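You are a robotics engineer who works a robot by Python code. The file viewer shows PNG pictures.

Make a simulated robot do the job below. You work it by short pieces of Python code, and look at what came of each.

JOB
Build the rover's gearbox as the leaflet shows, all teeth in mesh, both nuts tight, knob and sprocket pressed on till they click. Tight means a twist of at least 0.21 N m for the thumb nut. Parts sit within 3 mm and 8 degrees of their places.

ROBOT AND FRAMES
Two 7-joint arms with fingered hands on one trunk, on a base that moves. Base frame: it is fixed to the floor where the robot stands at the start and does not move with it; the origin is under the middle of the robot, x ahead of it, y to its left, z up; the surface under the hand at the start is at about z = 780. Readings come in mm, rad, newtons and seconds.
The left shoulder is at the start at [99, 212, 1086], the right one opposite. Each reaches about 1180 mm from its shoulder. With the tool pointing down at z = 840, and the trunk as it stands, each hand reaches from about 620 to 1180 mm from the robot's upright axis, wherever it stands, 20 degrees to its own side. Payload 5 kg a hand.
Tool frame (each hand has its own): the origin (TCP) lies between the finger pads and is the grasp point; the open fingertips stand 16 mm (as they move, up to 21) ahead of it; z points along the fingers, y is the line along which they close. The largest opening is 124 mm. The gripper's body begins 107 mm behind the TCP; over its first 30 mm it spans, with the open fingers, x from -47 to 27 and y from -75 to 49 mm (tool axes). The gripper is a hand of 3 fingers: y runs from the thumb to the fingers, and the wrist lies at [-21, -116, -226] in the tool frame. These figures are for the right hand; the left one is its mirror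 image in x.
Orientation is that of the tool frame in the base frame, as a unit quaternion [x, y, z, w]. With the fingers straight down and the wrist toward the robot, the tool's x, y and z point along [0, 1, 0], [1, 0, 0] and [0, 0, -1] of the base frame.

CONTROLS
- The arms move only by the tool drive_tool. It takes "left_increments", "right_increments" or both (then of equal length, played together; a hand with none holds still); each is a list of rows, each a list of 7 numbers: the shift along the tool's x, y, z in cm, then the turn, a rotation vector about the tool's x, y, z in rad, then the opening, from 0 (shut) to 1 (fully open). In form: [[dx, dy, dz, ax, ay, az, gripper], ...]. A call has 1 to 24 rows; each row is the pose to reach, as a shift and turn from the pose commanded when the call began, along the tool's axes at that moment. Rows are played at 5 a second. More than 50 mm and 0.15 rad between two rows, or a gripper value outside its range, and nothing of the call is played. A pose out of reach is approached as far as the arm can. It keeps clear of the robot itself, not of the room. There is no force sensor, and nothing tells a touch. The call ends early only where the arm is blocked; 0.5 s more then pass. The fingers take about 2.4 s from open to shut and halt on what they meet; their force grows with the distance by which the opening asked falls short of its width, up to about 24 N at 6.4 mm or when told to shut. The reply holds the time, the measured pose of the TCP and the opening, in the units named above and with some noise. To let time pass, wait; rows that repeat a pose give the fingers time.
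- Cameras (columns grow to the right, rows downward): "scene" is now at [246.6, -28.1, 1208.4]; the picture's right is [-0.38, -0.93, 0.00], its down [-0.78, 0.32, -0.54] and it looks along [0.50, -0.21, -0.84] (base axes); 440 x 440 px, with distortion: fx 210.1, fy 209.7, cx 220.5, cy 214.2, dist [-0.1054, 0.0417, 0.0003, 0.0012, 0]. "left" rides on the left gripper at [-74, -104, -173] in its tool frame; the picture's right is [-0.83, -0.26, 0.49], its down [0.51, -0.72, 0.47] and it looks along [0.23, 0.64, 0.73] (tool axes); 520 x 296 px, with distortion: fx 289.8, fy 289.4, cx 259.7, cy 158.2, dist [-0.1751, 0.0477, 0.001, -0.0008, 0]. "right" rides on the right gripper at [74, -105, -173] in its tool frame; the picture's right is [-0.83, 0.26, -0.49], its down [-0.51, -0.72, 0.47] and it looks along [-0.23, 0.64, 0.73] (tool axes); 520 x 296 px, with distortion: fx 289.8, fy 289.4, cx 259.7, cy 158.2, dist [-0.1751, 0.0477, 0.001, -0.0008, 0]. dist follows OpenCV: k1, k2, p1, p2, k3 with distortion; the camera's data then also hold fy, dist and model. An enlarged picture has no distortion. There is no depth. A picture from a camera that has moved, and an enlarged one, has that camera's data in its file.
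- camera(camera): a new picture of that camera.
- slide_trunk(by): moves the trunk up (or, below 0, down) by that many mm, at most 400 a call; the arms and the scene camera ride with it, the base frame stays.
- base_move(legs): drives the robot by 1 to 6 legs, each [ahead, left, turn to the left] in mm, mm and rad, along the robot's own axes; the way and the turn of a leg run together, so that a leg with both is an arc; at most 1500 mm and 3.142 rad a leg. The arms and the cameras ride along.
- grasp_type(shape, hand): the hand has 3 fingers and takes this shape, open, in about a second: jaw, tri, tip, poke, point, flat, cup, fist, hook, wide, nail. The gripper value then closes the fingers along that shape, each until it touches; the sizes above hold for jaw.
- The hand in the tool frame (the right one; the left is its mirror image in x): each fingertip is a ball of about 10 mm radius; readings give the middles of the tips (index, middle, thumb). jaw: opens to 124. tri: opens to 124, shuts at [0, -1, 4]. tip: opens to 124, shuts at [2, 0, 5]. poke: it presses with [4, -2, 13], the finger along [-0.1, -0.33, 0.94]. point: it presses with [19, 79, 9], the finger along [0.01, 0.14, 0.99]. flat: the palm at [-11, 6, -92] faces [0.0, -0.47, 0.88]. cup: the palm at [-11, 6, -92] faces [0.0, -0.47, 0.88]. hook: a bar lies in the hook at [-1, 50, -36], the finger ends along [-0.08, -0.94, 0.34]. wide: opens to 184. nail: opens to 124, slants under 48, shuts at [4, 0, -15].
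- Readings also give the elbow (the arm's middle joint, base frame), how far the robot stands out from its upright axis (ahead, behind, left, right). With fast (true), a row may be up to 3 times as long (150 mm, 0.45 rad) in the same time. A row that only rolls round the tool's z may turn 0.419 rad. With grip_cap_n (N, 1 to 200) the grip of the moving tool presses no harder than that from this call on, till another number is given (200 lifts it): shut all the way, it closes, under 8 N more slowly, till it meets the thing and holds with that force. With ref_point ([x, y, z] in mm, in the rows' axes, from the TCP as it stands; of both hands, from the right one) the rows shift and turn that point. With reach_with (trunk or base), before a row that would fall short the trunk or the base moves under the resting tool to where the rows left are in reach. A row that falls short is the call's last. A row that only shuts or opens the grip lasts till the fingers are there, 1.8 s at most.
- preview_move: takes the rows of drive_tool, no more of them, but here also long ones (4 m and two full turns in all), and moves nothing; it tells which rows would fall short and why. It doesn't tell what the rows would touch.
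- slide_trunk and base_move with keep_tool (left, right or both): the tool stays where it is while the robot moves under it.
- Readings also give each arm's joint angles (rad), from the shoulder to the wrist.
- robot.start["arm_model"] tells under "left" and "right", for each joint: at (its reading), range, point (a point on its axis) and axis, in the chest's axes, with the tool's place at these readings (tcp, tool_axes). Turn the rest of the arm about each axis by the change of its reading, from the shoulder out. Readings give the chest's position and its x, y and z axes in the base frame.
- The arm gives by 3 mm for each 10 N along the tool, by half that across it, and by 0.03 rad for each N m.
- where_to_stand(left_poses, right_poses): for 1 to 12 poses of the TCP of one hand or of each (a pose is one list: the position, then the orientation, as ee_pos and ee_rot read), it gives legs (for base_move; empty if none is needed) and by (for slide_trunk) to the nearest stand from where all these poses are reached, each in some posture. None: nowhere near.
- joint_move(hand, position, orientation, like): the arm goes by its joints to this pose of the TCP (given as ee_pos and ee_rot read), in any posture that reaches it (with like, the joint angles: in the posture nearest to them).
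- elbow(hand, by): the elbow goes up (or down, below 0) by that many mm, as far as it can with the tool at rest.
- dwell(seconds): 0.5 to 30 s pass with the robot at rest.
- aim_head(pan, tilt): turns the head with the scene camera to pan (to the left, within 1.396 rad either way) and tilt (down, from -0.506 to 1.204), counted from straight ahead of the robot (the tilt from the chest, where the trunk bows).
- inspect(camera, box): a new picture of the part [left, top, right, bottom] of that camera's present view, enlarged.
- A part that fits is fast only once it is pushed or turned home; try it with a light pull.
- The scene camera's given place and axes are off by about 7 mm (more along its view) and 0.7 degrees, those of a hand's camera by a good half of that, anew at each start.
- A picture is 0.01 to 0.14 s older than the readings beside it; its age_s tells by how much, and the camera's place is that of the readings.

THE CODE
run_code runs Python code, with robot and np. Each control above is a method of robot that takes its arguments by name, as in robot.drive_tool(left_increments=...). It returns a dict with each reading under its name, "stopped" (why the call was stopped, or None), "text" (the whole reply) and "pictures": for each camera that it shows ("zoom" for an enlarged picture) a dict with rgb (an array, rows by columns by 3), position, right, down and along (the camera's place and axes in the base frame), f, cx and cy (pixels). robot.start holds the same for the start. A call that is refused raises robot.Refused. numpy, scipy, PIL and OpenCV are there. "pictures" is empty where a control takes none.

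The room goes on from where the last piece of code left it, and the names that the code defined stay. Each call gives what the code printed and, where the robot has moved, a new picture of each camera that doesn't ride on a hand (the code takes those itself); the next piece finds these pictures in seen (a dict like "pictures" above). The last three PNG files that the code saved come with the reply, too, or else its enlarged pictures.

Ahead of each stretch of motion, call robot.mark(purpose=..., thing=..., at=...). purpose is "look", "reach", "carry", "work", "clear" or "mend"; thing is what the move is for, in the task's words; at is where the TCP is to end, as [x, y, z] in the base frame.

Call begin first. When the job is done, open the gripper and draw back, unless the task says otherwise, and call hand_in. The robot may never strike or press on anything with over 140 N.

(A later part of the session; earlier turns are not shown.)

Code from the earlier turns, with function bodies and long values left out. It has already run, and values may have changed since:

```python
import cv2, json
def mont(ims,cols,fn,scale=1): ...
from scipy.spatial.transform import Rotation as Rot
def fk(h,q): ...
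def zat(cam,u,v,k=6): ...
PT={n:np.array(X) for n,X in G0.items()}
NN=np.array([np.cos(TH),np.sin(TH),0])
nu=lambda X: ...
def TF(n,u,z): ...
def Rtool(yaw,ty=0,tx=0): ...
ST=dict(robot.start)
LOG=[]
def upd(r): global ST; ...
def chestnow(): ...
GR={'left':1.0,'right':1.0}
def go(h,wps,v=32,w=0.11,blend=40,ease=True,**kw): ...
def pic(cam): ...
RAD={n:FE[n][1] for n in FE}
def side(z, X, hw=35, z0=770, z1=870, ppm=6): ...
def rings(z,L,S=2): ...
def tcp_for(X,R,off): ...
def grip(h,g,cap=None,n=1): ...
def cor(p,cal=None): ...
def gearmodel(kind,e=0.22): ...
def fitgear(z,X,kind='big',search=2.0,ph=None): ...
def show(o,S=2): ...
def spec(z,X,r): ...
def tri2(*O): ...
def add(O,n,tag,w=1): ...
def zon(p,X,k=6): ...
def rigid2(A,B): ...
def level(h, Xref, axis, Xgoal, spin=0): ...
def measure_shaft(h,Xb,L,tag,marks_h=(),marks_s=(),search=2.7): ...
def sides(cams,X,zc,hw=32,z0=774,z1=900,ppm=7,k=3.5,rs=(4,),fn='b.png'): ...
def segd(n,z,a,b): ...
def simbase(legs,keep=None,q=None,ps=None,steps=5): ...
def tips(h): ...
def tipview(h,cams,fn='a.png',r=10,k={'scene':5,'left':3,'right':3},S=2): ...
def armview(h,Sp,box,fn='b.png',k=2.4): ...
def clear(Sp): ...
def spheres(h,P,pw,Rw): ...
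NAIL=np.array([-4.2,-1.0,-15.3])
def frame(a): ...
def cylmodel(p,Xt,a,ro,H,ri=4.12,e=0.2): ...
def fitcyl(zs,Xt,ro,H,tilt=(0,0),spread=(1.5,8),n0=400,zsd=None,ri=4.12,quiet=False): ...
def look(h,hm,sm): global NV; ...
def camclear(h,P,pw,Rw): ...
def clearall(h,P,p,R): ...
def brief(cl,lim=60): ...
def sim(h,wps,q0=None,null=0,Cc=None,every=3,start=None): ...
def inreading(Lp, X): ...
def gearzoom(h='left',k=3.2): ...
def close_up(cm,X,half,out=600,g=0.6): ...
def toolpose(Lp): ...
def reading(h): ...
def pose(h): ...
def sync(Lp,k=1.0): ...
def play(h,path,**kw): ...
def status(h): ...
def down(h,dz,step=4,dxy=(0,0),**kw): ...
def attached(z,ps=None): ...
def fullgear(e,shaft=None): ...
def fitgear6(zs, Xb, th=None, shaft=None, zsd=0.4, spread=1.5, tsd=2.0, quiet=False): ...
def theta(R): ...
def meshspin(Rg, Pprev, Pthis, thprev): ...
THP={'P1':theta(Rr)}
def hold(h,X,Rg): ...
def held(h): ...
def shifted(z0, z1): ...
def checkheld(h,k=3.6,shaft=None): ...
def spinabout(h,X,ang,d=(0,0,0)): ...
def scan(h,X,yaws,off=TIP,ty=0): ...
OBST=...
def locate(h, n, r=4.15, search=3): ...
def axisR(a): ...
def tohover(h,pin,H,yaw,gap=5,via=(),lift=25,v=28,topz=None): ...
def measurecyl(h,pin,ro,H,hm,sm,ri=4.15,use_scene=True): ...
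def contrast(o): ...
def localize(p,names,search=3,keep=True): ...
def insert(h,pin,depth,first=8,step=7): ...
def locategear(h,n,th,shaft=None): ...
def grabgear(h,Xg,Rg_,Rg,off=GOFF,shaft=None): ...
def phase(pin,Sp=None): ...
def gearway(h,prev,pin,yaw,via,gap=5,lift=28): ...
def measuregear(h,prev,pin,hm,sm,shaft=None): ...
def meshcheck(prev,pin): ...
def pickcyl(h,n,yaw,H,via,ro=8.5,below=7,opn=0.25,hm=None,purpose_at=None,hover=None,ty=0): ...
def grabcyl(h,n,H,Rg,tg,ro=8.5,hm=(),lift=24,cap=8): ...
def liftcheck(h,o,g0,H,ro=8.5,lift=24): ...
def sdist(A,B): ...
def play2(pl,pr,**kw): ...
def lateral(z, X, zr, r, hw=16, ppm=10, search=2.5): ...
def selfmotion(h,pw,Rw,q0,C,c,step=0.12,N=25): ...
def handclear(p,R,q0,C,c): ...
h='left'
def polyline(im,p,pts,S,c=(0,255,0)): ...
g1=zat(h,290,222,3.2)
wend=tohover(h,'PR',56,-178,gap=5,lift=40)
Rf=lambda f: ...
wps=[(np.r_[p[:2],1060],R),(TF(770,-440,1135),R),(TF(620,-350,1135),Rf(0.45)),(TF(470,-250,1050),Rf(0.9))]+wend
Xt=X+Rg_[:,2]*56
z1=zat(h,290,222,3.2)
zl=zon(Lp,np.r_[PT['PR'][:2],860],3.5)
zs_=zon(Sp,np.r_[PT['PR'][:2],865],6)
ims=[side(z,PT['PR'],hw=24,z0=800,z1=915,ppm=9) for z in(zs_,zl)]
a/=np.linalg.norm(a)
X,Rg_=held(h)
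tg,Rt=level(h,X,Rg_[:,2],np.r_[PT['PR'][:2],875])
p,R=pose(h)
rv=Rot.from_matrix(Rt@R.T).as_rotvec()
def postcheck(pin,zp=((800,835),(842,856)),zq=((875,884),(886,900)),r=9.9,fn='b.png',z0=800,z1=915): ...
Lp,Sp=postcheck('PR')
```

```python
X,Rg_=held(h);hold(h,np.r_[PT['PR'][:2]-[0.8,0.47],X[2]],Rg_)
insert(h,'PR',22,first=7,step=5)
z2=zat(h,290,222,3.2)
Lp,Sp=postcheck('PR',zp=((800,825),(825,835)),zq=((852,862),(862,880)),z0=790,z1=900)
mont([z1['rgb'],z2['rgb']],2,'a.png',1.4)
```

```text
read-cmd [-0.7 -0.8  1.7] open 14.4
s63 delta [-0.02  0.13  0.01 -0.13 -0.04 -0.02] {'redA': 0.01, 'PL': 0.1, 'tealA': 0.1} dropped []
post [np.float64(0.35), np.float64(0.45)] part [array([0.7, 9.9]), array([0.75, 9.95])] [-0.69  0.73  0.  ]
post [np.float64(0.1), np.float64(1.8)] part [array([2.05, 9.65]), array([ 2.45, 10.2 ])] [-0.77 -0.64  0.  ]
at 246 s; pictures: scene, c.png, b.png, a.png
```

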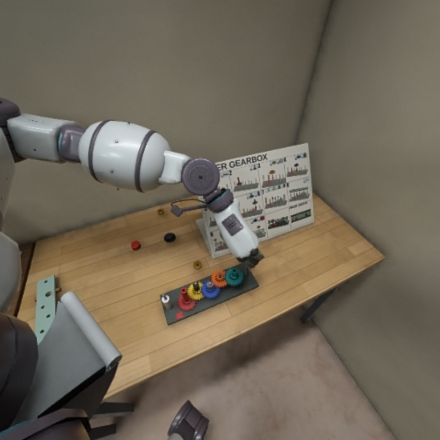

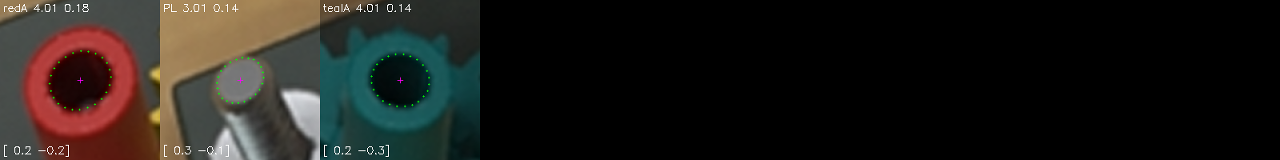

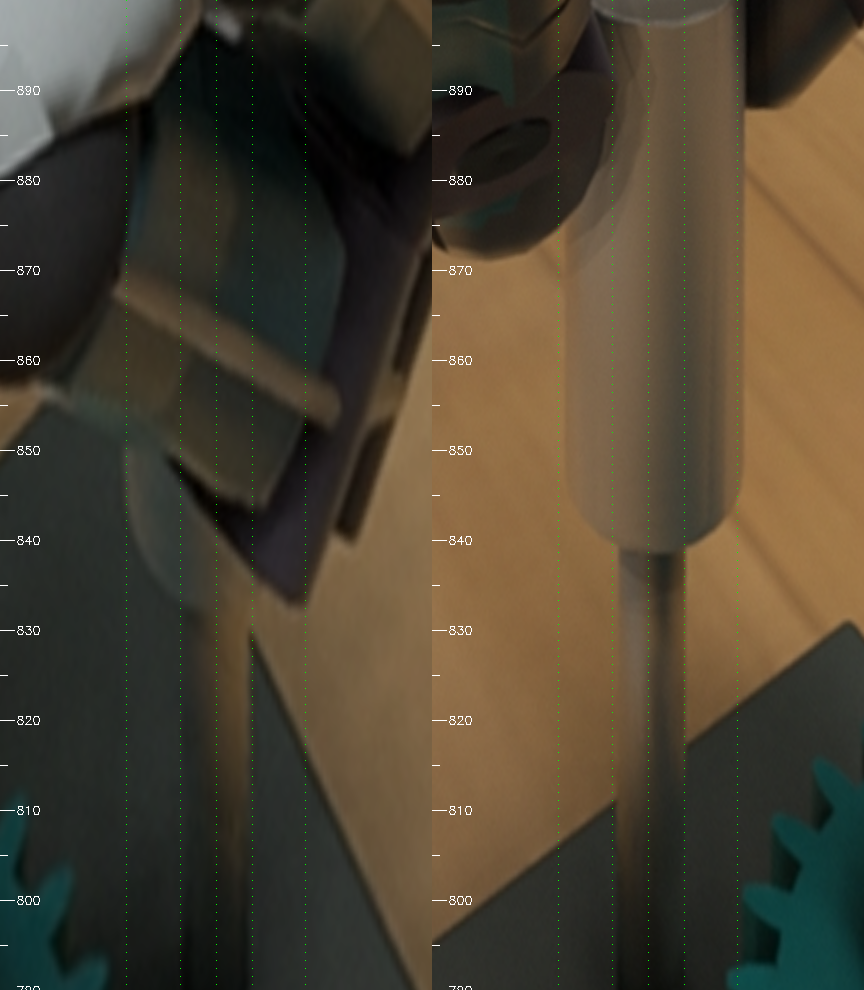

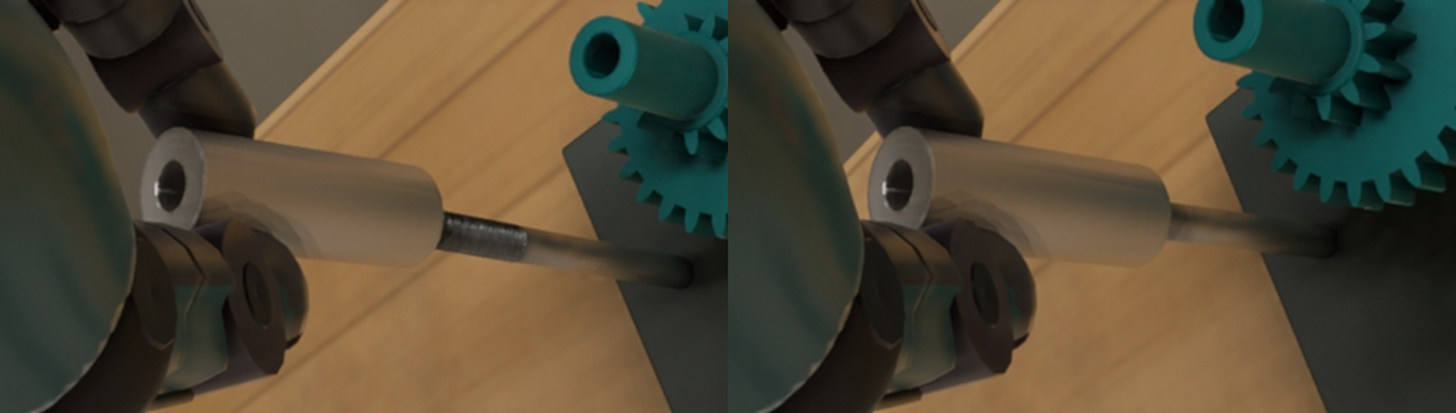

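```python
down(h,44,10)
robot.mark(purpose='clear',thing='second pillar',at=[float(x) for x in pose(h)[0]+[0,0,60]])
grip(h,0.25,cap=200)
Lp,Sp=look(h,['tealA'],['redA','PL','tealA'])
sides([Sp,Lp],PT['PR'],830,z0=775,z1=885,k=3.5,rs=(4,10),fn='b.png')
for l in LOG:
    if l.get('left_shape')=='nail': print(l['time_s'],l['left_ee_pos'],l['left_ee_rot'],l['left_opening'],l['left_fingertips'])
print(PT['wA'])
```

```text
cmd [ 365.1 -311.   854.7] read-cmd [0.  0.3 1.9] open 14.5
left open 31.2 [[-0.6, 26.1, 4.5], [12.1, -3.6, -57.8], [0.6, -26.8, 4.7]] [365.7, -311.2, 855.7] t 249.0
l64 delta [ 1.   -0.15 -0.04  0.15  0.76 -0.03] {'tealA': 0.04} dropped []
s64 delta [-0.02  0.11  0.02 -0.11 -0.04 -0.01] {'redA': 0.03, 'PL': 0.07, 'tealA': 0.13} dropped []
35.9 [710.5, -503.3, 821.4] [1.0, 0.011, -0.001, 0.027] 111.7 [[0.2, 70.3, 3.8], [13.4, -3.9, -54.7], [-0.2, -70.3, 2.8]]
38.7 [710.5, -503.2, 821.2] [1.0, 0.011, -0.002, 0.027] 26.3 [[-5.3, 20.9, -14.9], [13.3, -4.4, -57.8], [-3.3, -24.2, -16.2]]
40.3 [725.2, -506.3, 777.0] [0.999, 0.0, 0.037, 0.0] 26.7 [[-5.1, 23.1, -13.4], [12.8, -4.5, -56.7], [-3.3, -24.7, -15.8]]
40.8 [724.4, -505.8, 775.4] [0.999, 0.001, 0.036, 0.001] 27.1 [[-5.1, 23.1, -13.4], [12.8, -4.5, -56.7], [-3.3, -24.7, -15.8]]
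42.5 [725.8, -504.0, 775.8] [0.999, 0.001, 0.036, 0.001] 10.5 [[-5.5, 13.3, -15.6], [13.4, -3.8, -65.7], [-2.5, -17.8, -17.7]]
43.5 [725.5, -505.0, 799.1] [0.999, 0.0, 0.037, 0.001] 9.5 [[-5.5, 13.3, -15.6], [13.3, -4.6, -67.6], [-2.5, -17.8, -17.7]]
48.8 [408.8, -165.8, 876.3] [0.839, -0.542, 0.028, 0.019] 9.0 [[-6.4, 11.7, -14.3], [13.3, -4.6, -67.6], [-2.5, -17.8, -17.7]]
50.2 [409.3, -163.8, 861.4] [0.836, -0.543, 0.028, -0.069] 6.4 [[-6.1, 11.8, -13.8], [13.0, -3.8, -68.9], [-3.7, -16.3, -16.1]]
51.3 [409.8, -164.9, 851.3] [0.836, -0.543, 0.028, -0.069] 6.4 [[-6.1, 11.8, -13.8], [13.0, -3.8, -68.9], [-3.7, -16.3, -16.1]]
52.8 [409.8, -164.9, 851.4] [0.836, -0.543, 0.028, -0.069] 25.2 [[-3.7, 21.6, -13.9], [13.3, -4.7, -57.2], [-3.2, -22.3, -17.3]]
55.5 [601.5, -55.4, 864.4] [0.799, -0.601, -0.002, -0.002] 74.1 [[0.1, 50.9, 4.7], [13.3, -4.7, -57.2], [1.5, -50.7, 3.4]]
[ 719.50100787 -505.07978548  786.26108813]
at 249 s; pictures: scene, c.png, b.png
```

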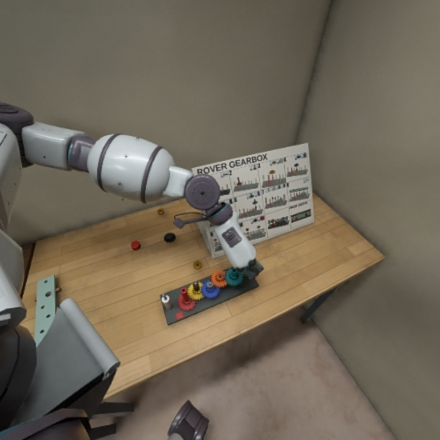

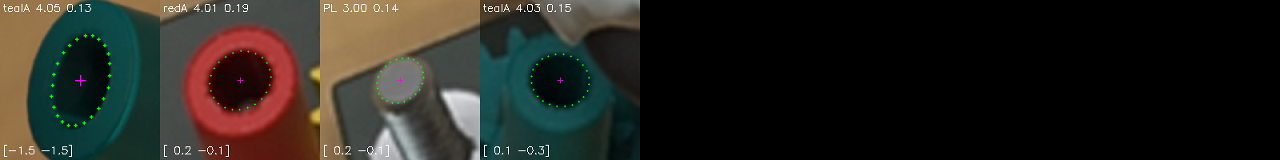

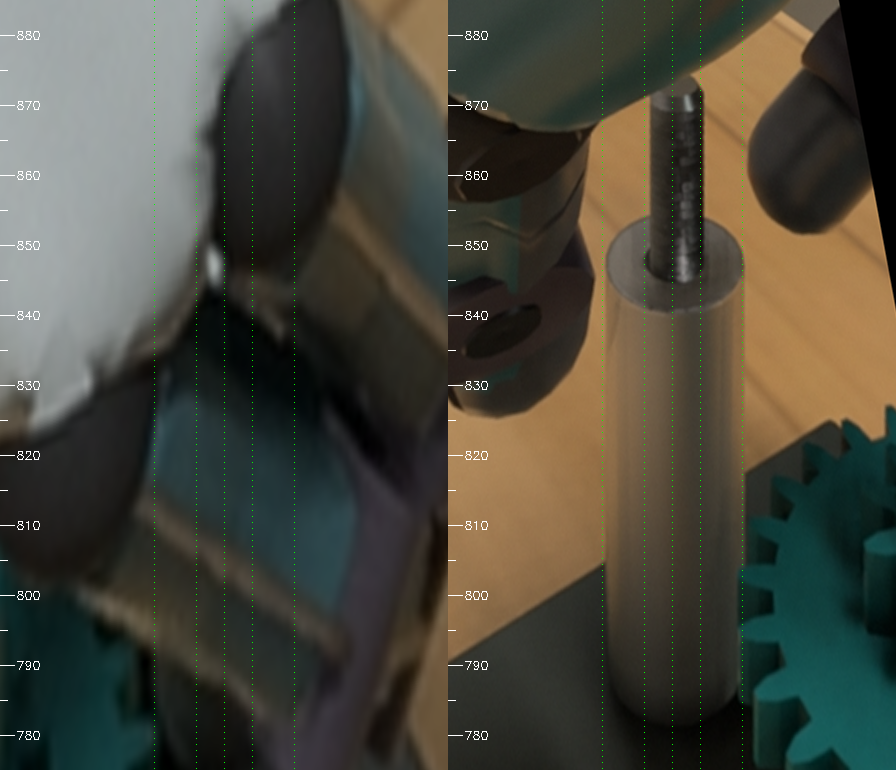

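```python
sync(Lp);OBST['PR']=(10,872.4);C,c=chestnow()
qh=np.array([2.1,1.0,-1.95,1.45,1.45,-0.45,0.0])
for yaw,ty in((-80,5),(-83,7),(-86,8),(-88,10),(-90,11),(-93,13)):
    R=Rtool(yaw,ty);X=tcp_for(np.r_[PT['wB'][:2],791.5],R,NAIL);s=''
    for dz,dn in((0,0),(30,0),(70,0),(100,0),(130,0),(160,0)):
        v,cl,q,m,P=handclear(X+[0,0,dz]+dn*NN,R,qh,C,c);s+=' %d:%d(%d)/%d(%d)'%(dz,cl['leaf'].min(),cl['leaf'].argmin(),cl['wall'].min(),cl['wall'].argmin())
    print(yaw,ty,s)
Rg=Rtool(-86,8);tgw=tcp_for(np.r_[PT['wB'][:2],791.5],Rg,NAIL);print(tgw,nu(tgw))
Rm=Rtool(-112,24)
p,R=pose(h)
w1=[(p+[0,0,70],R),(TF(480,-250,1040),Rtool(-165,24))]
w2=[(TF(600,-320,1105),Rtool(-140,24)),(TF(770,-400,1105),Rm),(TF(808,-404,1010),Rm),(TF(808,-404,890),Rm),(tgw+[0,0,40],Rg),(tgw,)]
q=sim(h,w1+w2,every=2)
```

```text
sync [0.09 0.06 1.82] [ 0.19  0.19 -0.12]
-80 5  0:24(6)/11(22) 30:35(7)/11(22) 70:21(14)/11(22) 100:12(14)/11(22) 130:26(14)/11(22) 160:51(14)/11(22)
-83 7  0:23(6)/14(9) 30:34(7)/14(9) 70:22(14)/14(9) 100:12(14)/14(9) 130:24(14)/14(9) 160:48(14)/14(9)
-86 8  0:24(6)/11(9) 30:35(7)/11(9) 70:25(14)/11(9) 100:14(14)/11(9) 130:24(14)/11(9) 160:48(14)/11(9)
-88 10  0:23(6)/15(9) 30:33(7)/15(9) 70:25(14)/15(9) 100:12(14)/15(9) 130:21(14)/15(9) 160:44(14)/15(9)
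-90 11  0:23(6)/14(9) 30:33(7)/14(9) 70:27(14)/14(9) 100:14(14)/14(9) 130:21(14)/14(9) 160:43(14)/14(9)
-93 13  0:23(6)/16(9) 30:32(7)/16(9) 70:29(14)/16(9) 100:15(14)/16(9) 130:19(14)/16(9) 160:40(14)/16(9)
[ 710.43848752 -576.57510131  776.93342557] [ 821. -405.  777.]
0 [ 425. -222.  871.] err 0 marg 0.22 [ 2.06  1.31 -1.95  2.29  1.9  -0.65 -1.51] E [ 724.  242. 1213.] {'cam': (57, 0)}
2 [ 429. -224.  933.] err 0 marg 0.19 [ 2.15  1.34 -1.89  2.33  1.96 -0.74 -1.44] E [ 721.  257. 1229.] {'cam': (57, 0)}
4 [ 455. -238.  989.] err 0 marg 0.20 [ 2.24  1.36 -1.84  2.31  1.97 -0.82 -1.29] E [ 719.  267. 1242.] {'cam': (57, 0)}
6 [ 485. -253. 1041.] err 0 marg 0.24 [ 2.33  1.36 -1.79  2.27  1.98 -0.88 -1.15] E [ 718.  268. 1255.] {'cam': (55, 0)}
8 [ 534. -282. 1069.] err 0 marg 0.33 [ 2.37  1.35 -1.78  2.19  1.92 -0.89 -1.  ] E [ 719.  262. 1263.] {'cam': (56, 0)}
10 [ 584. -310. 1096.] err 0 marg 0.42 [ 2.41  1.32 -1.77  2.09  1.85 -0.9  -0.84] E [ 721.  249. 1273.] {'cam': (57, 0)}
12 [ 639. -338. 1105.] err 0 marg 0.53 [ 2.42  1.28 -1.78  1.99  1.77 -0.9  -0.71] E [ 723.  233. 1280.] {'cam': (57, 0)}
14 [ 696. -365. 1105.] err 0 marg 0.55 [ 2.42  1.23 -1.8   1.87  1.68 -0.88 -0.6 ] E [ 724.  213. 1286.] {'cam': (57, 0)}
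16 [ 753. -392. 1105.] err 0 marg 0.56 [ 2.41  1.18 -1.82  1.74  1.61 -0.87 -0.48] E [ 725.  186. 1293.] {'wall': (58, 6), 'cam': (57, 0)}
18 [ 788. -402. 1060.] err 0 marg 0.62 [ 2.35  1.16 -1.85  1.66  1.58 -0.8  -0.49] E [ 727.  174. 1281.] {'wall': (41, 6), 'cam': (57, 0)}
20 [ 807. -404. 1000.] err 0 marg 0.69 [ 2.27  1.15 -1.88  1.62  1.58 -0.7  -0.53] E [ 729.  167. 1264.] {'wall': (28, 7), 'cam': (57, 0)}
22 [ 808. -404.  937.] err 0 marg 0.66 [ 2.19  1.14 -1.91  1.6   1.54 -0.6  -0.52] E [ 730.  160. 1246.] {'leaf': (25, 14), 'wall': (27, 7), 'cam': (57, 0)}
24 [ 810. -404.  879.] err 0 marg 0.63 [ 2.12  1.11 -1.94  1.56  1.48 -0.52 -0.41] E [ 730.  146. 1230.] {'leaf': (23, 14), 'wall': (26, 7), 'cam': (57, 0)}
26 [ 815. -404.  849.] err 0 marg 0.61 [ 2.09  1.08 -1.95  1.51  1.44 -0.52 -0.17] E [ 729.  130. 1222.] {'leaf': (29, 14), 'wall': (21, 9), 'cam': (57, 0)}
28 [ 820. -405.  814.] err 0 marg 0.61 [ 2.05  1.04 -1.96  1.45  1.43 -0.52  0.04] E [ 727.  113. 1210.] {'leaf': (37, 7), 'wall': (13, 9), 'cam': (57, 0)}
30 [ 821. -405.  777.] err 0 marg 0.59 [ 2.    1.01 -1.97  1.4   1.41 -0.47  0.07] E [ 725.  102. 1195.] {'leaf': (24, 6), 'wall': (12, 9), 'cam': (57, 0)}
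min {'leaf': 17, 'leaf2': 230, 'wall': 12, 'side': 224, 'low': 136, 'cam': 55} margin 0.19 err 0.0
at 249 s; pictures: none, as the robot has not moved
```

```python
Rg=Rtool(-85,9);tgw=tcp_for(np.r_[PT['wB'][:2],791.5],Rg,NAIL);Rm=Rtool(-104,19)
p,R=pose(h)
go(h,[(p+[0,0,60],R),(p+[0,0,95]+20*NN,R)],v=28)
robot.mark(purpose='reach',thing='white spacer',at=[float(x) for x in tgw])
upd(robot.grasp_type(shape='nail',hand='left'));GR[h]=1.0
w2=[(TF(500,-260,1050),Rtool(-162,24),0.75),(TF(610,-320,1105),Rtool(-138,22),0.45),(TF(775,-400,1105),Rm,0.22),(TF(812,-404,1010),Rm),(TF(812,-404,960),Rm)]
w3=[(TF(812,-404,890),Rm),(tgw+[0,0,36],Rg),(tgw,)]
q=sim(h,w2+w3,every=4)
go(h,w2,v=34,w=0.12)
q=sim(h,w3,every=1)
```

```text
left cmd [ 384.6 -315.4  951.5] read-cmd [-0.8 -2.2 -1.1] nu [ 445.  -222.3] yaw 182.3 tilt [24.74  1.34] open 31.2 q [ 2.133  1.367 -1.833  2.304  2.018 -0.803 -1.494] E [ 721.  269. 1231.] {'cam': (57, 0)} t 250.7
0 [ 451. -227.  963.] err 0 marg 0.21 [ 2.15  1.37 -1.82  2.3   2.01 -0.81 -1.45] E [ 720.  270. 1234.] {'cam': (57, 0)}
4 [ 515. -268. 1058.] err 0 marg 0.30 [ 2.31  1.36 -1.75  2.21  1.96 -0.9  -1.08] E [ 720.  266. 1258.] {'cam': (54, 0)}
8 [ 615. -322. 1104.] err 0 marg 0.49 [ 2.38  1.29 -1.74  2.02  1.82 -0.93 -0.74] E [ 724.  239. 1277.] {'cam': (57, 0)}
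12 [ 726. -376. 1105.] err 0 marg 0.58 [ 2.39  1.2  -1.79  1.79  1.63 -0.92 -0.42] E [ 727.  195. 1290.] {'cam': (57, 0)}
16 [ 802. -403. 1037.] err 0 marg 0.67 [ 2.3   1.13 -1.84  1.61  1.55 -0.81 -0.33] E [ 729.  162. 1276.] {'wall': (32, 7), 'cam': (57, 0)}
20 [ 812. -404.  915.] err 0 marg 0.67 [ 2.15  1.11 -1.89  1.57  1.48 -0.62 -0.33] E [ 731.  148. 1240.] {'leaf': (16, 14), 'wall': (24, 7), 'cam': (57, 0)}
24 [ 820. -405.  813.] err 0 marg 0.63 [ 2.02  1.04 -1.94  1.46  1.35 -0.53  0.11] E [ 728.  114. 1208.] {'leaf': (33, 7), 'wall': (18, 9), 'cam': (57, 0)}
26 [ 821. -405.  777.] err 0 marg 0.62 [ 1.97  1.01 -1.95  1.42  1.33 -0.49  0.15] E [ 726.  103. 1193.] {'leaf': (21, 6), 'wall': (17, 22), 'cam': (57, 0)}
min {'leaf': 14, 'leaf2': 224, 'wall': 17, 'side': 224, 'low': 136, 'cam': 54} margin 0.21 err 0.0
left cmd [ 702.3 -573.9  960. ] read-cmd [-0.9 -0.3  1.2] nu [ 812. -404.] yaw -104.0 tilt [18.65  0.  ] open 28.1 q [ 2.269  1.119 -1.944  1.587  1.541 -0.67  -0.344] E [ 730.  152. 1261.] {'leaf': (48, 14), 'wall': (25, 7), 'cam': (57, 0)} t 256.0
0 [ 812. -404.  946.] err 0 marg 0.61 [ 2.25  1.12 -1.95  1.58  1.53 -0.65 -0.34] E [ 730.  151. 1256.] {'leaf': (37, 14), 'wall': (24, 7), 'cam': (57, 0)}
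1 [ 812. -404.  915.] err 0 marg 0.60 [ 2.21  1.11 -1.97  1.57  1.51 -0.6  -0.33] E [ 730.  146. 1247.] {'leaf': (16, 14), 'wall': (24, 7), 'cam': (57, 0)}
2 [ 813. -404.  885.] err 0 marg 0.58 [ 2.18  1.09 -1.98  1.55  1.48 -0.56 -0.27] E [ 730.  139. 1238.] {'leaf': (14, 14), 'wall': (24, 7), 'cam': (57, 0)}
3 [ 815. -404.  861.] err 0 marg 0.57 [ 2.15  1.07 -2.    1.53  1.44 -0.54 -0.14] E [ 730.  130. 1232.] {'leaf': (22, 14), 'wall': (23, 7), 'cam': (57, 0)}
4 [ 818. -404.  839.] err 0 marg 0.56 [ 2.12  1.06 -2.    1.5   1.4  -0.53 -0.01] E [ 729.  121. 1225.] {'leaf': (29, 14), 'wall': (21, 9), 'cam': (57, 0)}
5 [ 820. -405.  814.] err 0 marg 0.55 [ 2.09  1.03 -2.01  1.47  1.37 -0.51  0.12] E [ 728.  111. 1216.] {'leaf': (35, 7), 'wall': (18, 9), 'cam': (57, 0)}
6 [ 821. -405.  788.] err 0 marg 0.55 [ 2.05  1.02 -2.02  1.44  1.35 -0.48  0.15] E [ 727.  103. 1206.] {'leaf': (26, 7), 'wall': (17, 22), 'cam': (57, 0)}
7 [ 821. -405.  777.] err 0 marg 0.54 [ 2.04  1.01 -2.02  1.43  1.35 -0.46  0.16] E [ 726.   99. 1201.] {'leaf': (23, 6), 'wall': (17, 22), 'cam': (57, 0)}
min {'leaf': 14, 'leaf2': 327, 'wall': 17, 'side': 224, 'low': 136, 'cam': 57} margin 0.54 err 0.0
at 256 s; pictures: scene
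```

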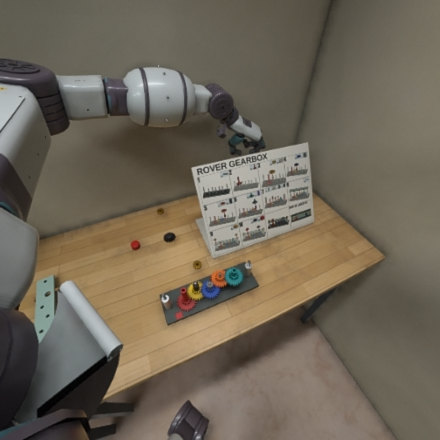

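```python
go(h,[(TF(816,-404,935),Rm),(TF(816,-404,885),Rm),(tgw+[0,0,45],Rg),(tgw+[0,0,24],Rg)],v=22,blend=25)
Lp,Sp=look(h,['wB'],[]);
print('true-cmd',(toolpose(Lp)[0]-pose(h)[0]).round(2));sync(Lp)
z=attached(zon(Lp,PT['wB'],6))
Xs,a,ims=fitcyl([z],PT['wB'],8.5,9,ri=4.15,spread=(1.5,0.5),zsd=2,n0=600)
mont([Lp['rgb'],cv2.resize(ims[0],(296,296))],2,'a.png',1.7);print(ST['left_fingertips'])
```

```text
left cmd [ 710.7 -576.5  801. ] read-cmd [-0.  -0.7  0.4] nu [ 820.8 -404.7] yaw -85.0 tilt [8.96 0.  ] open 28.1 q [ 2.033  1.026 -1.972  1.445  1.342 -0.511  0.148] E [ 728.  107. 1208.] {'leaf': (30, 7), 'wall': (17, 22), 'cam': (58, 0)} t 258.5
l65 delta [-0.09 -1.05  0.16  1.08 -0.11 -0.01] {'wB': 0.04} dropped []
true-cmd [-0.56 -2.6   0.69]
sync [-0.56 -2.6   0.69] [-0.16 -0.05  0.04]
top [ 704.53 -574.79  785.81] bottom [ 704.66 -575.16  776.82] tilt [-0.8  2.4] score 0.809
[[-3.4, 23.8, -14.8], [12.9, -5.0, -57.1], [-3.4, -25.0, -16.4]]
at 259 s; pictures: scene, c.png, a.png
```

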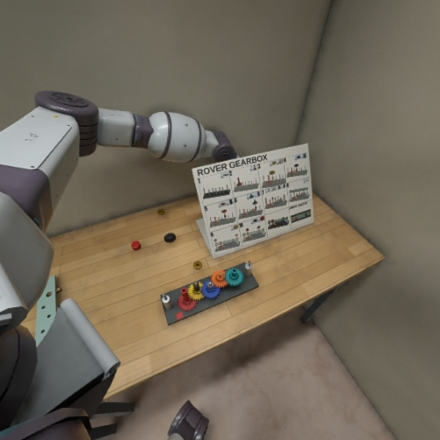

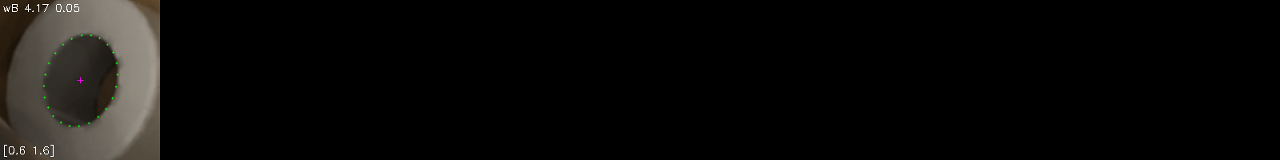

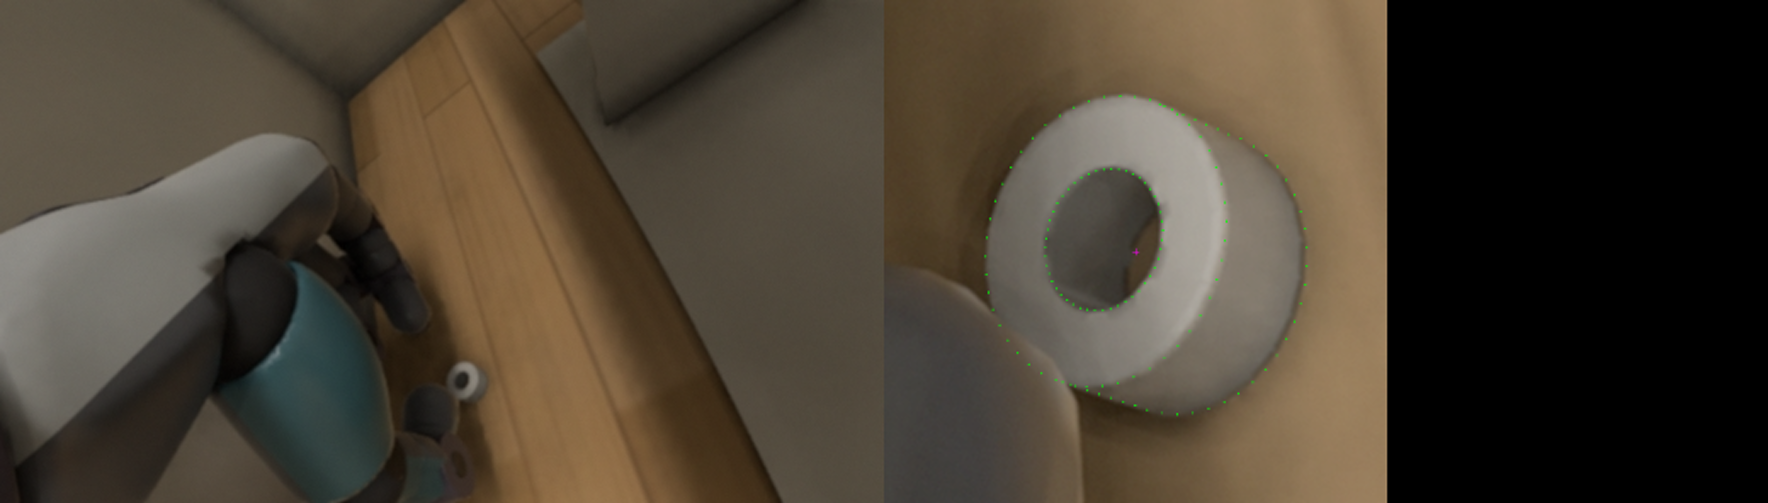

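```python
Xw=np.array([704.55,-574.85,784.3]);t2=tcp_for(Xw,Rg,(-4.2,-1,-8));t2[2]=776.4;print(t2)
go(h,[(t2+[0,0,12],Rg),(t2,)],v=7,blend=8)
grip(h,0,cap=5,n=2);g0=zat(h,268,208,6)
robot.mark(purpose='carry',thing='white spacer',at=[float(x) for x in np.r_[PT['P4'][:2],846]])
down(h,-24,8);g1=zat(h,268,208,6)
Xs,a,ims=fitcyl([attached(g1)],np.r_[Xw[:2],786.1+24],8.5,9,ri=4.15,spread=(2,6),zsd=0.6,n0=700);hold(h,Xs-a*9,axisR(a))
mont([g0['rgb'],g1['rgb'],cv2.resize(ims[0],(296,296))],3,'a.png',1.05)
```

```text
[ 709.76409167 -576.57358028  776.4       ]
left cmd [ 709.8 -576.6  776.4] read-cmd [0.2 2.2 0.4] nu [ 819.9 -405. ] yaw -85.0 tilt [8.96 0.  ] open 28.1 q [ 2.012  1.012 -1.997  1.426  1.326 -0.469  0.166] E [ 726.  102. 1198.] {'leaf': (21, 6), 'wall': (18, 22), 'cam': (56, 0)} t 260.0
left open 10.4 [[-5.9, 13.1, -15.2], [13.3, -5.3, -62.1], [-1.8, -18.3, -17.1]] [709.6, -573.9, 776.7] t 261.5
cmd [ 709.8 -576.6  800.4] read-cmd [ 1.3  1.7 -0.4] open 9.1
top [ 702.87 -571.64  809.83] bottom [ 702.48 -573.41  801.01] tilt [ 2.5 11.3] score 0.443
at 263 s; pictures: scene, a.png
```

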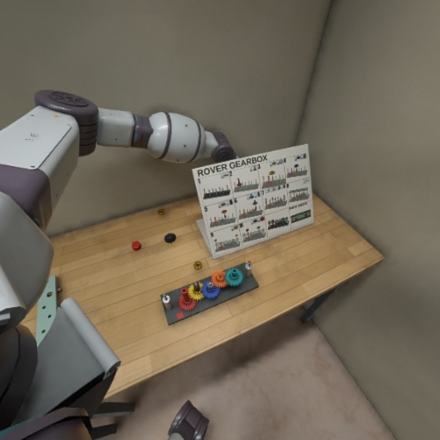

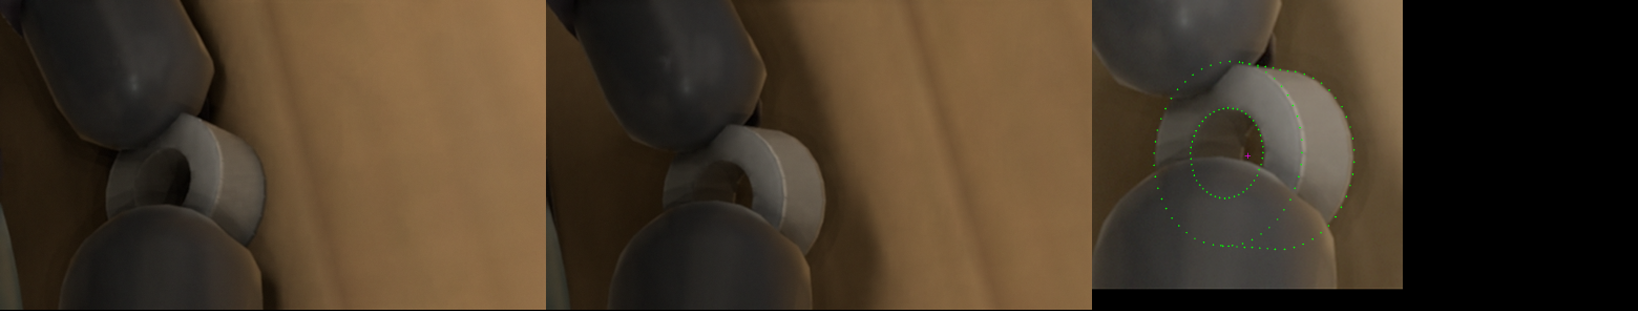

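```python
upd(robot.dwell(seconds=1.5));g2=zat(h,268,208,6)
Xs2,a2,ims=fitcyl([attached(g2)],Xs,8.5,9,ri=4.15,spread=(1.5,6),tilt=np.degrees(a[:2]),zsd=1.5,n0=700)
gm=lambda z:np.clip((z['rgb'][40:,60:360]/255.)**0.6*300,0,255).astype(np.uint8)
mont([gm(g0),gm(g1),gm(g2)],3,'a.png',1.8);mont(ims,1,'b.png');print(ST['left_opening'],ST['left_fingertips'])
```

```text
top [ 702.86 -571.59  809.61] bottom [ 702.67 -573.79  800.89] tilt [ 1.2 14. ] score 0.457
9.1 [[-5.6, 12.6, -15.2], [13.3, -4.1, -68.5], [-2.7, -16.7, -17.2]]
at 265 s; pictures: scene, a.png, b.png
```

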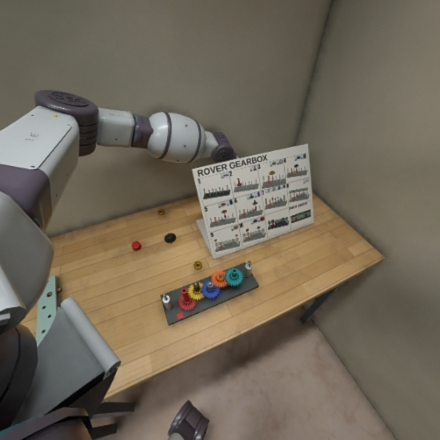

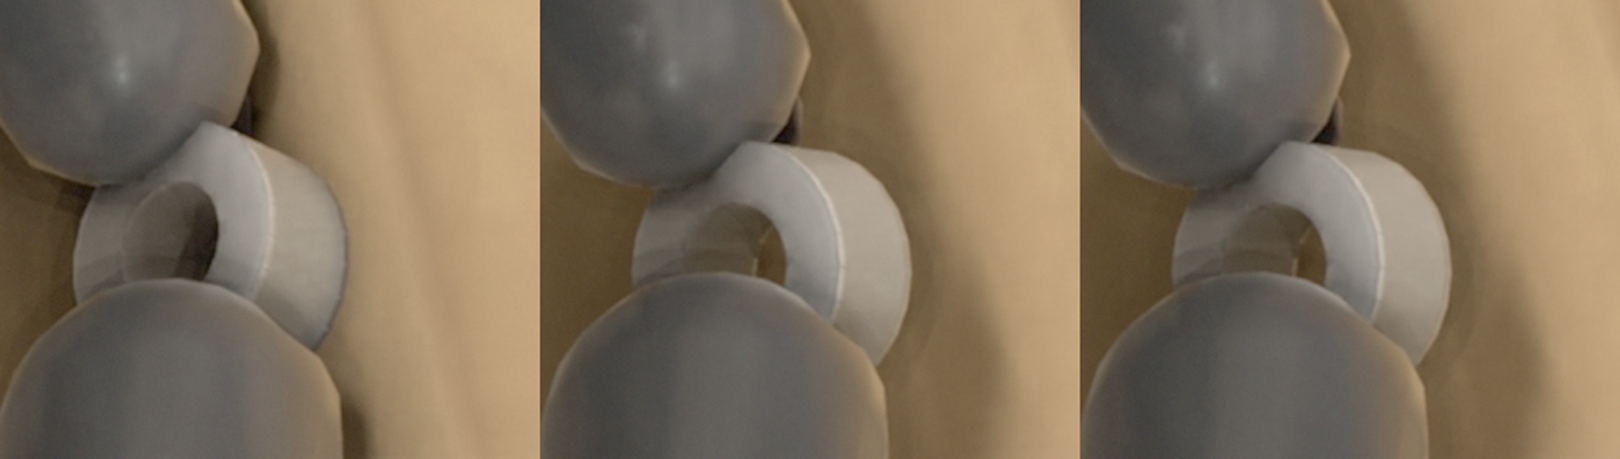

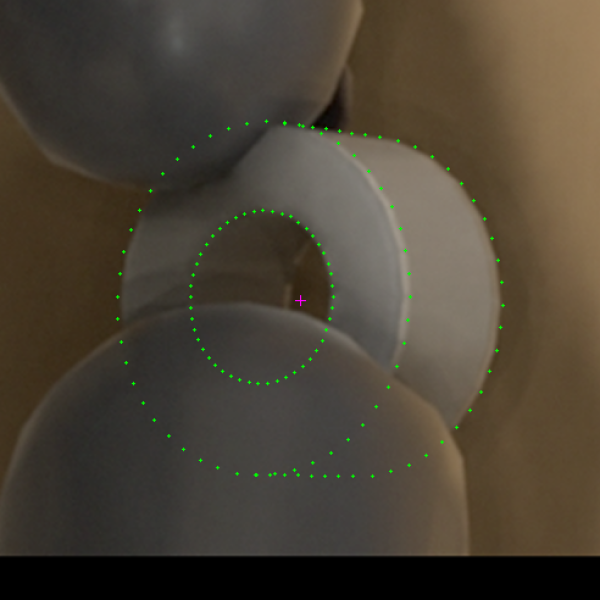

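```python
am=(a+a2)/2;am/=np.linalg.norm(am);hold(h,(Xs+Xs2)/2-am*9,axisR(am))
p,R=pose(h)
wend=tohover(h,'P4',9,-160,gap=5,lift=45);Rt=wend[0][1];print(Rt.round(2))
rv=Rot.from_matrix(Rt@Rm.T).as_rotvec();Rf=lambda f:Rot.from_rotvec(rv*f).as_matrix()@Rm
wps=[(p+[0,0,22],R),(TF(816,-404,885),Rm),(TF(816,-404,935),Rm),(TF(812,-404,1020),Rm),(TF(765,-385,1100),Rm),(TF(625,-290,1100),Rf(0.45)),(TF(470,-165,990),Rf(0.92))]+wend
q=sim(h,wps+[(wend[1][0]-[0,0,15],)],every=3)
pf=wend[1][0]-[0,0,15];Sp_=spheres(h,fk(h,q)[2]@chestnow()[0].T+chestnow()[1],pf,Rt)[10:]
print([round(float(np.hypot(max(np.linalg.norm(s[:2]-PT['P5'][:2])-7.5,0),max(s[2]-870,0))-s[3])) for s in Sp_])
```

```text
[[ 0.09 -0.97  0.24]
 [-0.98 -0.12 -0.13]
 [ 0.15 -0.22 -0.96]]
0 [ 820. -405.  814.] err 0 marg 0.58 [ 2.05  1.03 -1.99  1.45  1.36 -0.52  0.14] E [ 728.  110. 1217.] {'leaf': (35, 7), 'wall': (18, 22), 'cam': (57, 0)}
3 [ 817. -404.  876.] err 0 marg 0.60 [ 2.13  1.08 -1.97  1.53  1.47 -0.54 -0.26] E [ 730.  135. 1238.] {'leaf': (20, 14), 'wall': (22, 7), 'cam': (57, 0)}
6 [ 814. -404.  968.] err 0 marg 0.64 [ 2.25  1.12 -1.93  1.58  1.54 -0.68 -0.35] E [ 730.  153. 1265.] {'leaf': (57, 14), 'wall': (23, 7), 'cam': (57, 0)}
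9 [ 791. -396. 1056.] err 0 marg 0.60 [ 2.37  1.15 -1.89  1.65  1.56 -0.82 -0.31] E [ 727.  171. 1291.] {'wall': (39, 6), 'cam': (57, 0)}
12 [ 728. -360. 1100.] err 0 marg 0.52 [ 2.45  1.2  -1.86  1.81  1.6  -0.94 -0.34] E [ 725.  202. 1301.] {'cam': (57, 0)}
15 [ 651. -308. 1100.] err 0 marg 0.49 [ 2.48  1.27 -1.85  1.98  1.71 -1.03 -0.49] E [ 722.  232. 1295.] {'cam': (57, 0)}
18 [ 582. -256. 1070.] err 0 marg 0.36 [ 2.47  1.33 -1.85  2.15  1.76 -1.07 -0.6 ] E [ 720.  257. 1283.] {'cam': (55, 0)}
21 [ 519. -204. 1025.] err 0 marg 0.20 [ 2.43  1.37 -1.89  2.31  1.76 -1.07 -0.67] E [ 717.  273. 1269.] {'cam': (53, 0)}
24 [ 461. -160.  969.] err 0 marg 0.07 [ 2.36  1.37 -1.95  2.44  1.69 -1.04 -0.71] E [ 718.  273. 1258.] {'cam': (54, 0)}
27 [ 435. -143.  882.] err 0 marg 0.05 [ 2.22  1.32 -2.06  2.46  1.48 -0.91 -0.69] E [ 723.  250. 1240.] {'cam': (57, 0)}
29 [ 435. -143.  846.] err 0 marg 0.08 [ 2.16  1.3  -2.1   2.43  1.4  -0.85 -0.68] E [ 725.  239. 1230.] {'cam': (57, 0)}
min {'leaf': 17, 'leaf2': 238, 'wall': 18, 'side': 224, 'low': 173, 'cam': 52} margin 0.04 err 0.0
[148, 97, 65, 36, 195, 187, 66, 57, 34, 23, 39, 26, 13]
at 265 s; pictures: none, as the robot has not moved
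```

```python
wend=tohover(h,'P4',9,-168,gap=5,lift=45);Rt=wend[0][1]
rv=Rot.from_matrix(Rt@Rm.T).as_rotvec();Rf=lambda f:Rot.from_rotvec(rv*f).as_matrix()@Rm
wps=[(p+[0,0,22],R),(TF(816,-404,885),Rm),(TF(816,-404,935),Rm),(TF(812,-404,1020),Rm),(TF(765,-385,1100),Rm),(TF(625,-290,1100),Rf(0.45)),(TF(475,-168,990),Rf(0.92))]+wend
go(h,wps,v=30,w=0.11,blend=40)
g3=zat(h,268,208,6)
Lp,Sp=look(h,['redA','PL'],['redA','PL','PR','tealA']);sync(Lp)
X,Rg_=held(h)
Xs,a,ims=fitcyl([attached(g3)],X+Rg_[:,2]*9,8.5,9,ri=4.15,spread=(1.5,5),zsd=0.6,n0=700);print('was',X.round(2),'pin',PT['P4'])
zs_=zon(Sp,X,6)
mont([gm(g2),gm(g3)],2,'a.png',1.8);mont([ims[0],cv2.resize(rings(zs_,[(Xs,8.5),(Xs-a*9,8.5),(PT['P4'],2,(255,255,0))],2),(600,600))],2,'b.png',1.2)
```

```text
left cmd [ 391.1 -235.9  860.5] read-cmd [0.7 1.8 3.1] nu [ 433.6 -143.4] yaw 192.0 tilt [  8.82 -12.8 ] open 7.4 q [ 2.204  1.307 -2.075  2.438  1.524 -0.908 -0.866] E [ 726.  242. 1231.] {'cam': (56, 0)} t 271.9
l66 delta [ 1.11 -0.73 -0.54  1.23  0.87  0.5 ] {'redA': 0.25, 'PL': 0.23} dropped []
s66 delta [ 0.01  0.06 -0.06 -0.1   0.05  0.06] {'redA': 0.18, 'PL': 0.04, 'PR': 0.18} dropped ['tealA']
sync [ 0.32  2.48 -0.36] [ 0.08 -0.04 -0.18]
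top [ 394.32 -225.2   870.09] bottom [ 394.22 -225.64  861.11] tilt [0.6 2.8] score 0.497
was [ 393.33 -225.92  861.15] pin [ 392.99541128 -228.39391137  856.5       ]
at 272 s; pictures: scene, c.png, a.png, b.png
```

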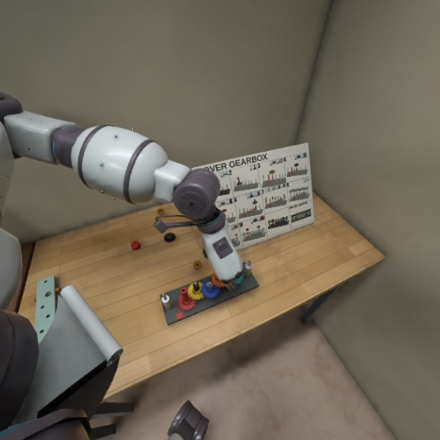

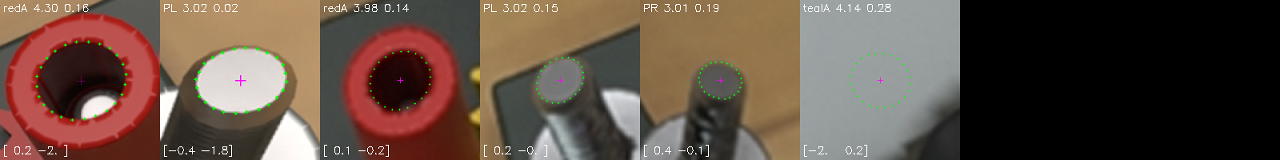

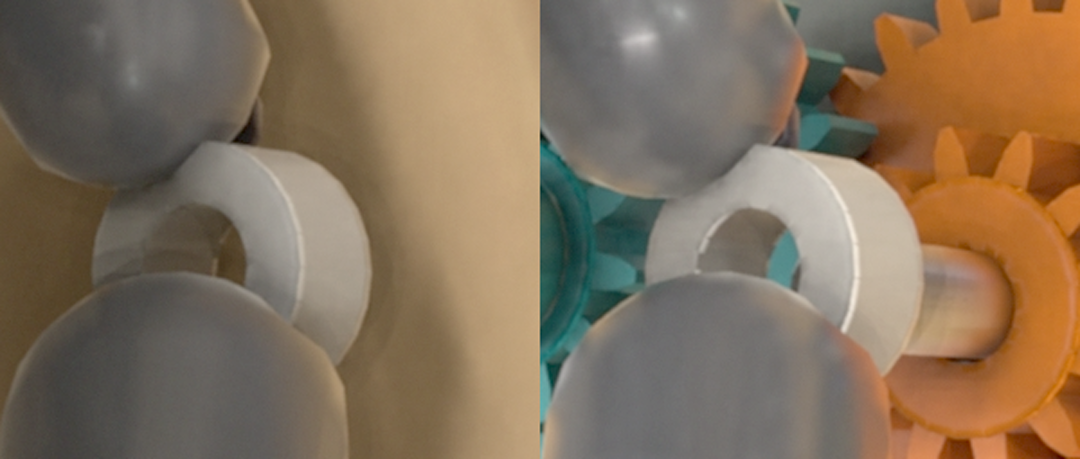

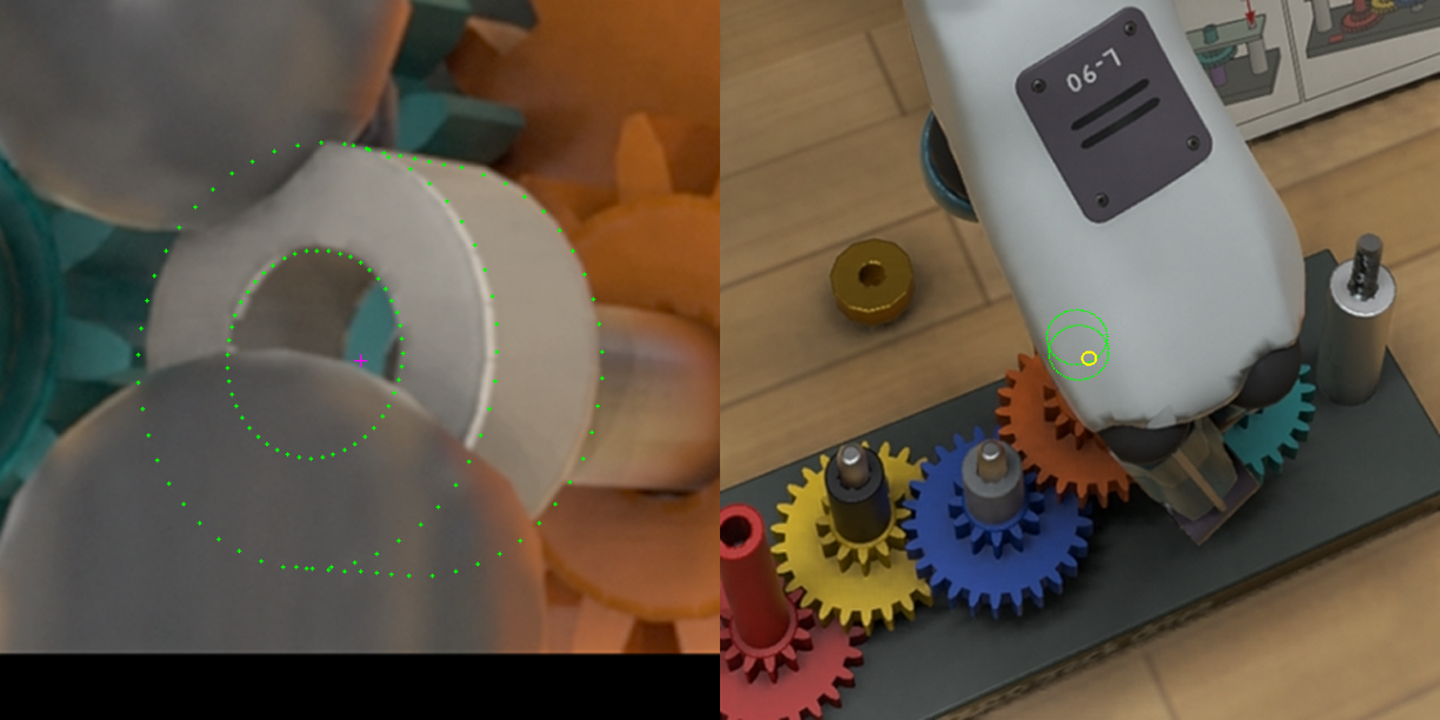

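```python
z3=attached(g3);cam=cor(z3)['position'];d=(Xs-cam)/np.linalg.norm(Xs-cam)
for k in(-2,0,1.5,3,5):
    Xk,ak,im=fitcyl([z3],Xs+d*k,8.5,9,ri=4.15,spread=(0.6,3),tilt=(0,2),zsd=0.08,n0=300)
zo=zon(Lp,np.r_[PT['P4'][:2],830],3.5)
Xo_,Ro_,io=fitgear6([attached(zo)],np.r_[PT['P4'][:2],818.6],th=THP['P4'],spread=1,tsd=0.2,zsd=0.1)
print('pin lateral',lateral(z3,PT['P4'],(838,846),4.0))
mont(io,1,'a.png')
```

```text
top [ 395.06 -224.25  871.75] bottom [ 394.84 -224.29  862.75] tilt [1.4 0.3] score 0.478
top [ 394.33 -225.18  870.1 ] bottom [ 394.23 -225.62  861.11] tilt [0.7 2.8] score 0.496
top [ 393.87 -225.78  868.84] bottom [ 393.53 -226.02  859.85] tilt [2.2 1.5] score 0.513
top [ 393.35 -226.37  867.61] bottom [ 393.03 -226.6   858.62] tilt [2.1 1.5] score 0.526
top [ 392.65 -227.19  865.95] bottom [ 392.38 -227.41  856.95] tilt [1.7 1.4] score 0.535
bottom [ 393.45 -227.91  818.61] tilt [0.12 0.51] theta 69.87 score 0.598
pin lateral (np.float64(0.14999999999999059), array([-0.821534  ,  0.57015953,  0.        ]), np.float64(4.049999999999999))
at 272 s; pictures: a.png
```

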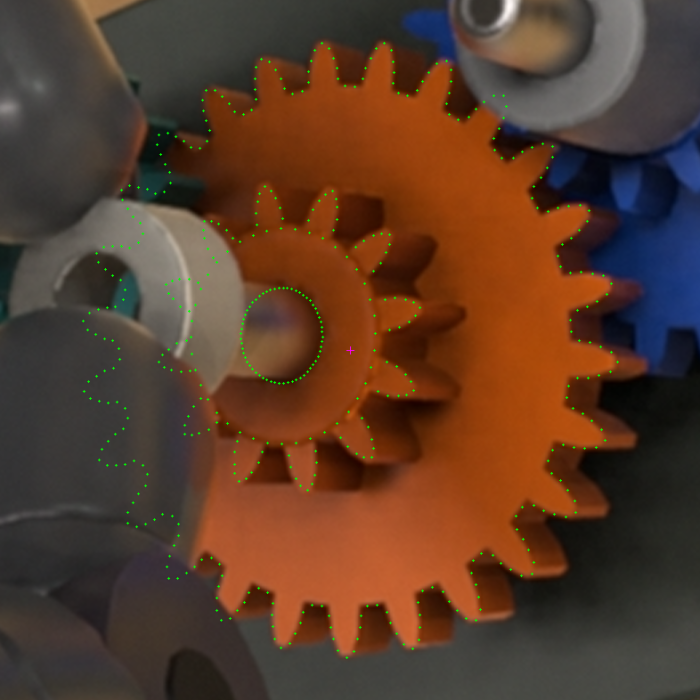

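```python
a=np.array([np.tan(np.radians(1.6)),np.tan(np.radians(1.6)),1]);a/=np.linalg.norm(a)
hold(h,np.array([393.2,-226.4,859.0]),axisR(a));PT['P4'][:2]=[393.15,-228.25]
insert(h,'P4',8.5,first=9,step=3)
g4=zat(h,268,208,6)
X,Rg_=held(h)
Xs,a,ims=fitcyl([attached(g4)],X+Rg_[:,2]*9,8.5,9,ri=4.15,spread=(1.5,5),zsd=0.6,n0=700);print('was',X.round(2),'pin',PT['P4'])
mont([gm(g3),gm(g4)],2,'a.png',2.2)
```

```text
read-cmd [ 1.1 -0.   1.3] open 7.4
top [ 393.05 -228.25  856.9 ] bottom [ 393.12 -228.12  847.9 ] tilt [-0.5 -0.8] score 0.55
was [ 393.15 -228.25  848.  ] pin [ 393.15 -228.25  856.5 ]
at 273 s; pictures: scene, a.png
```

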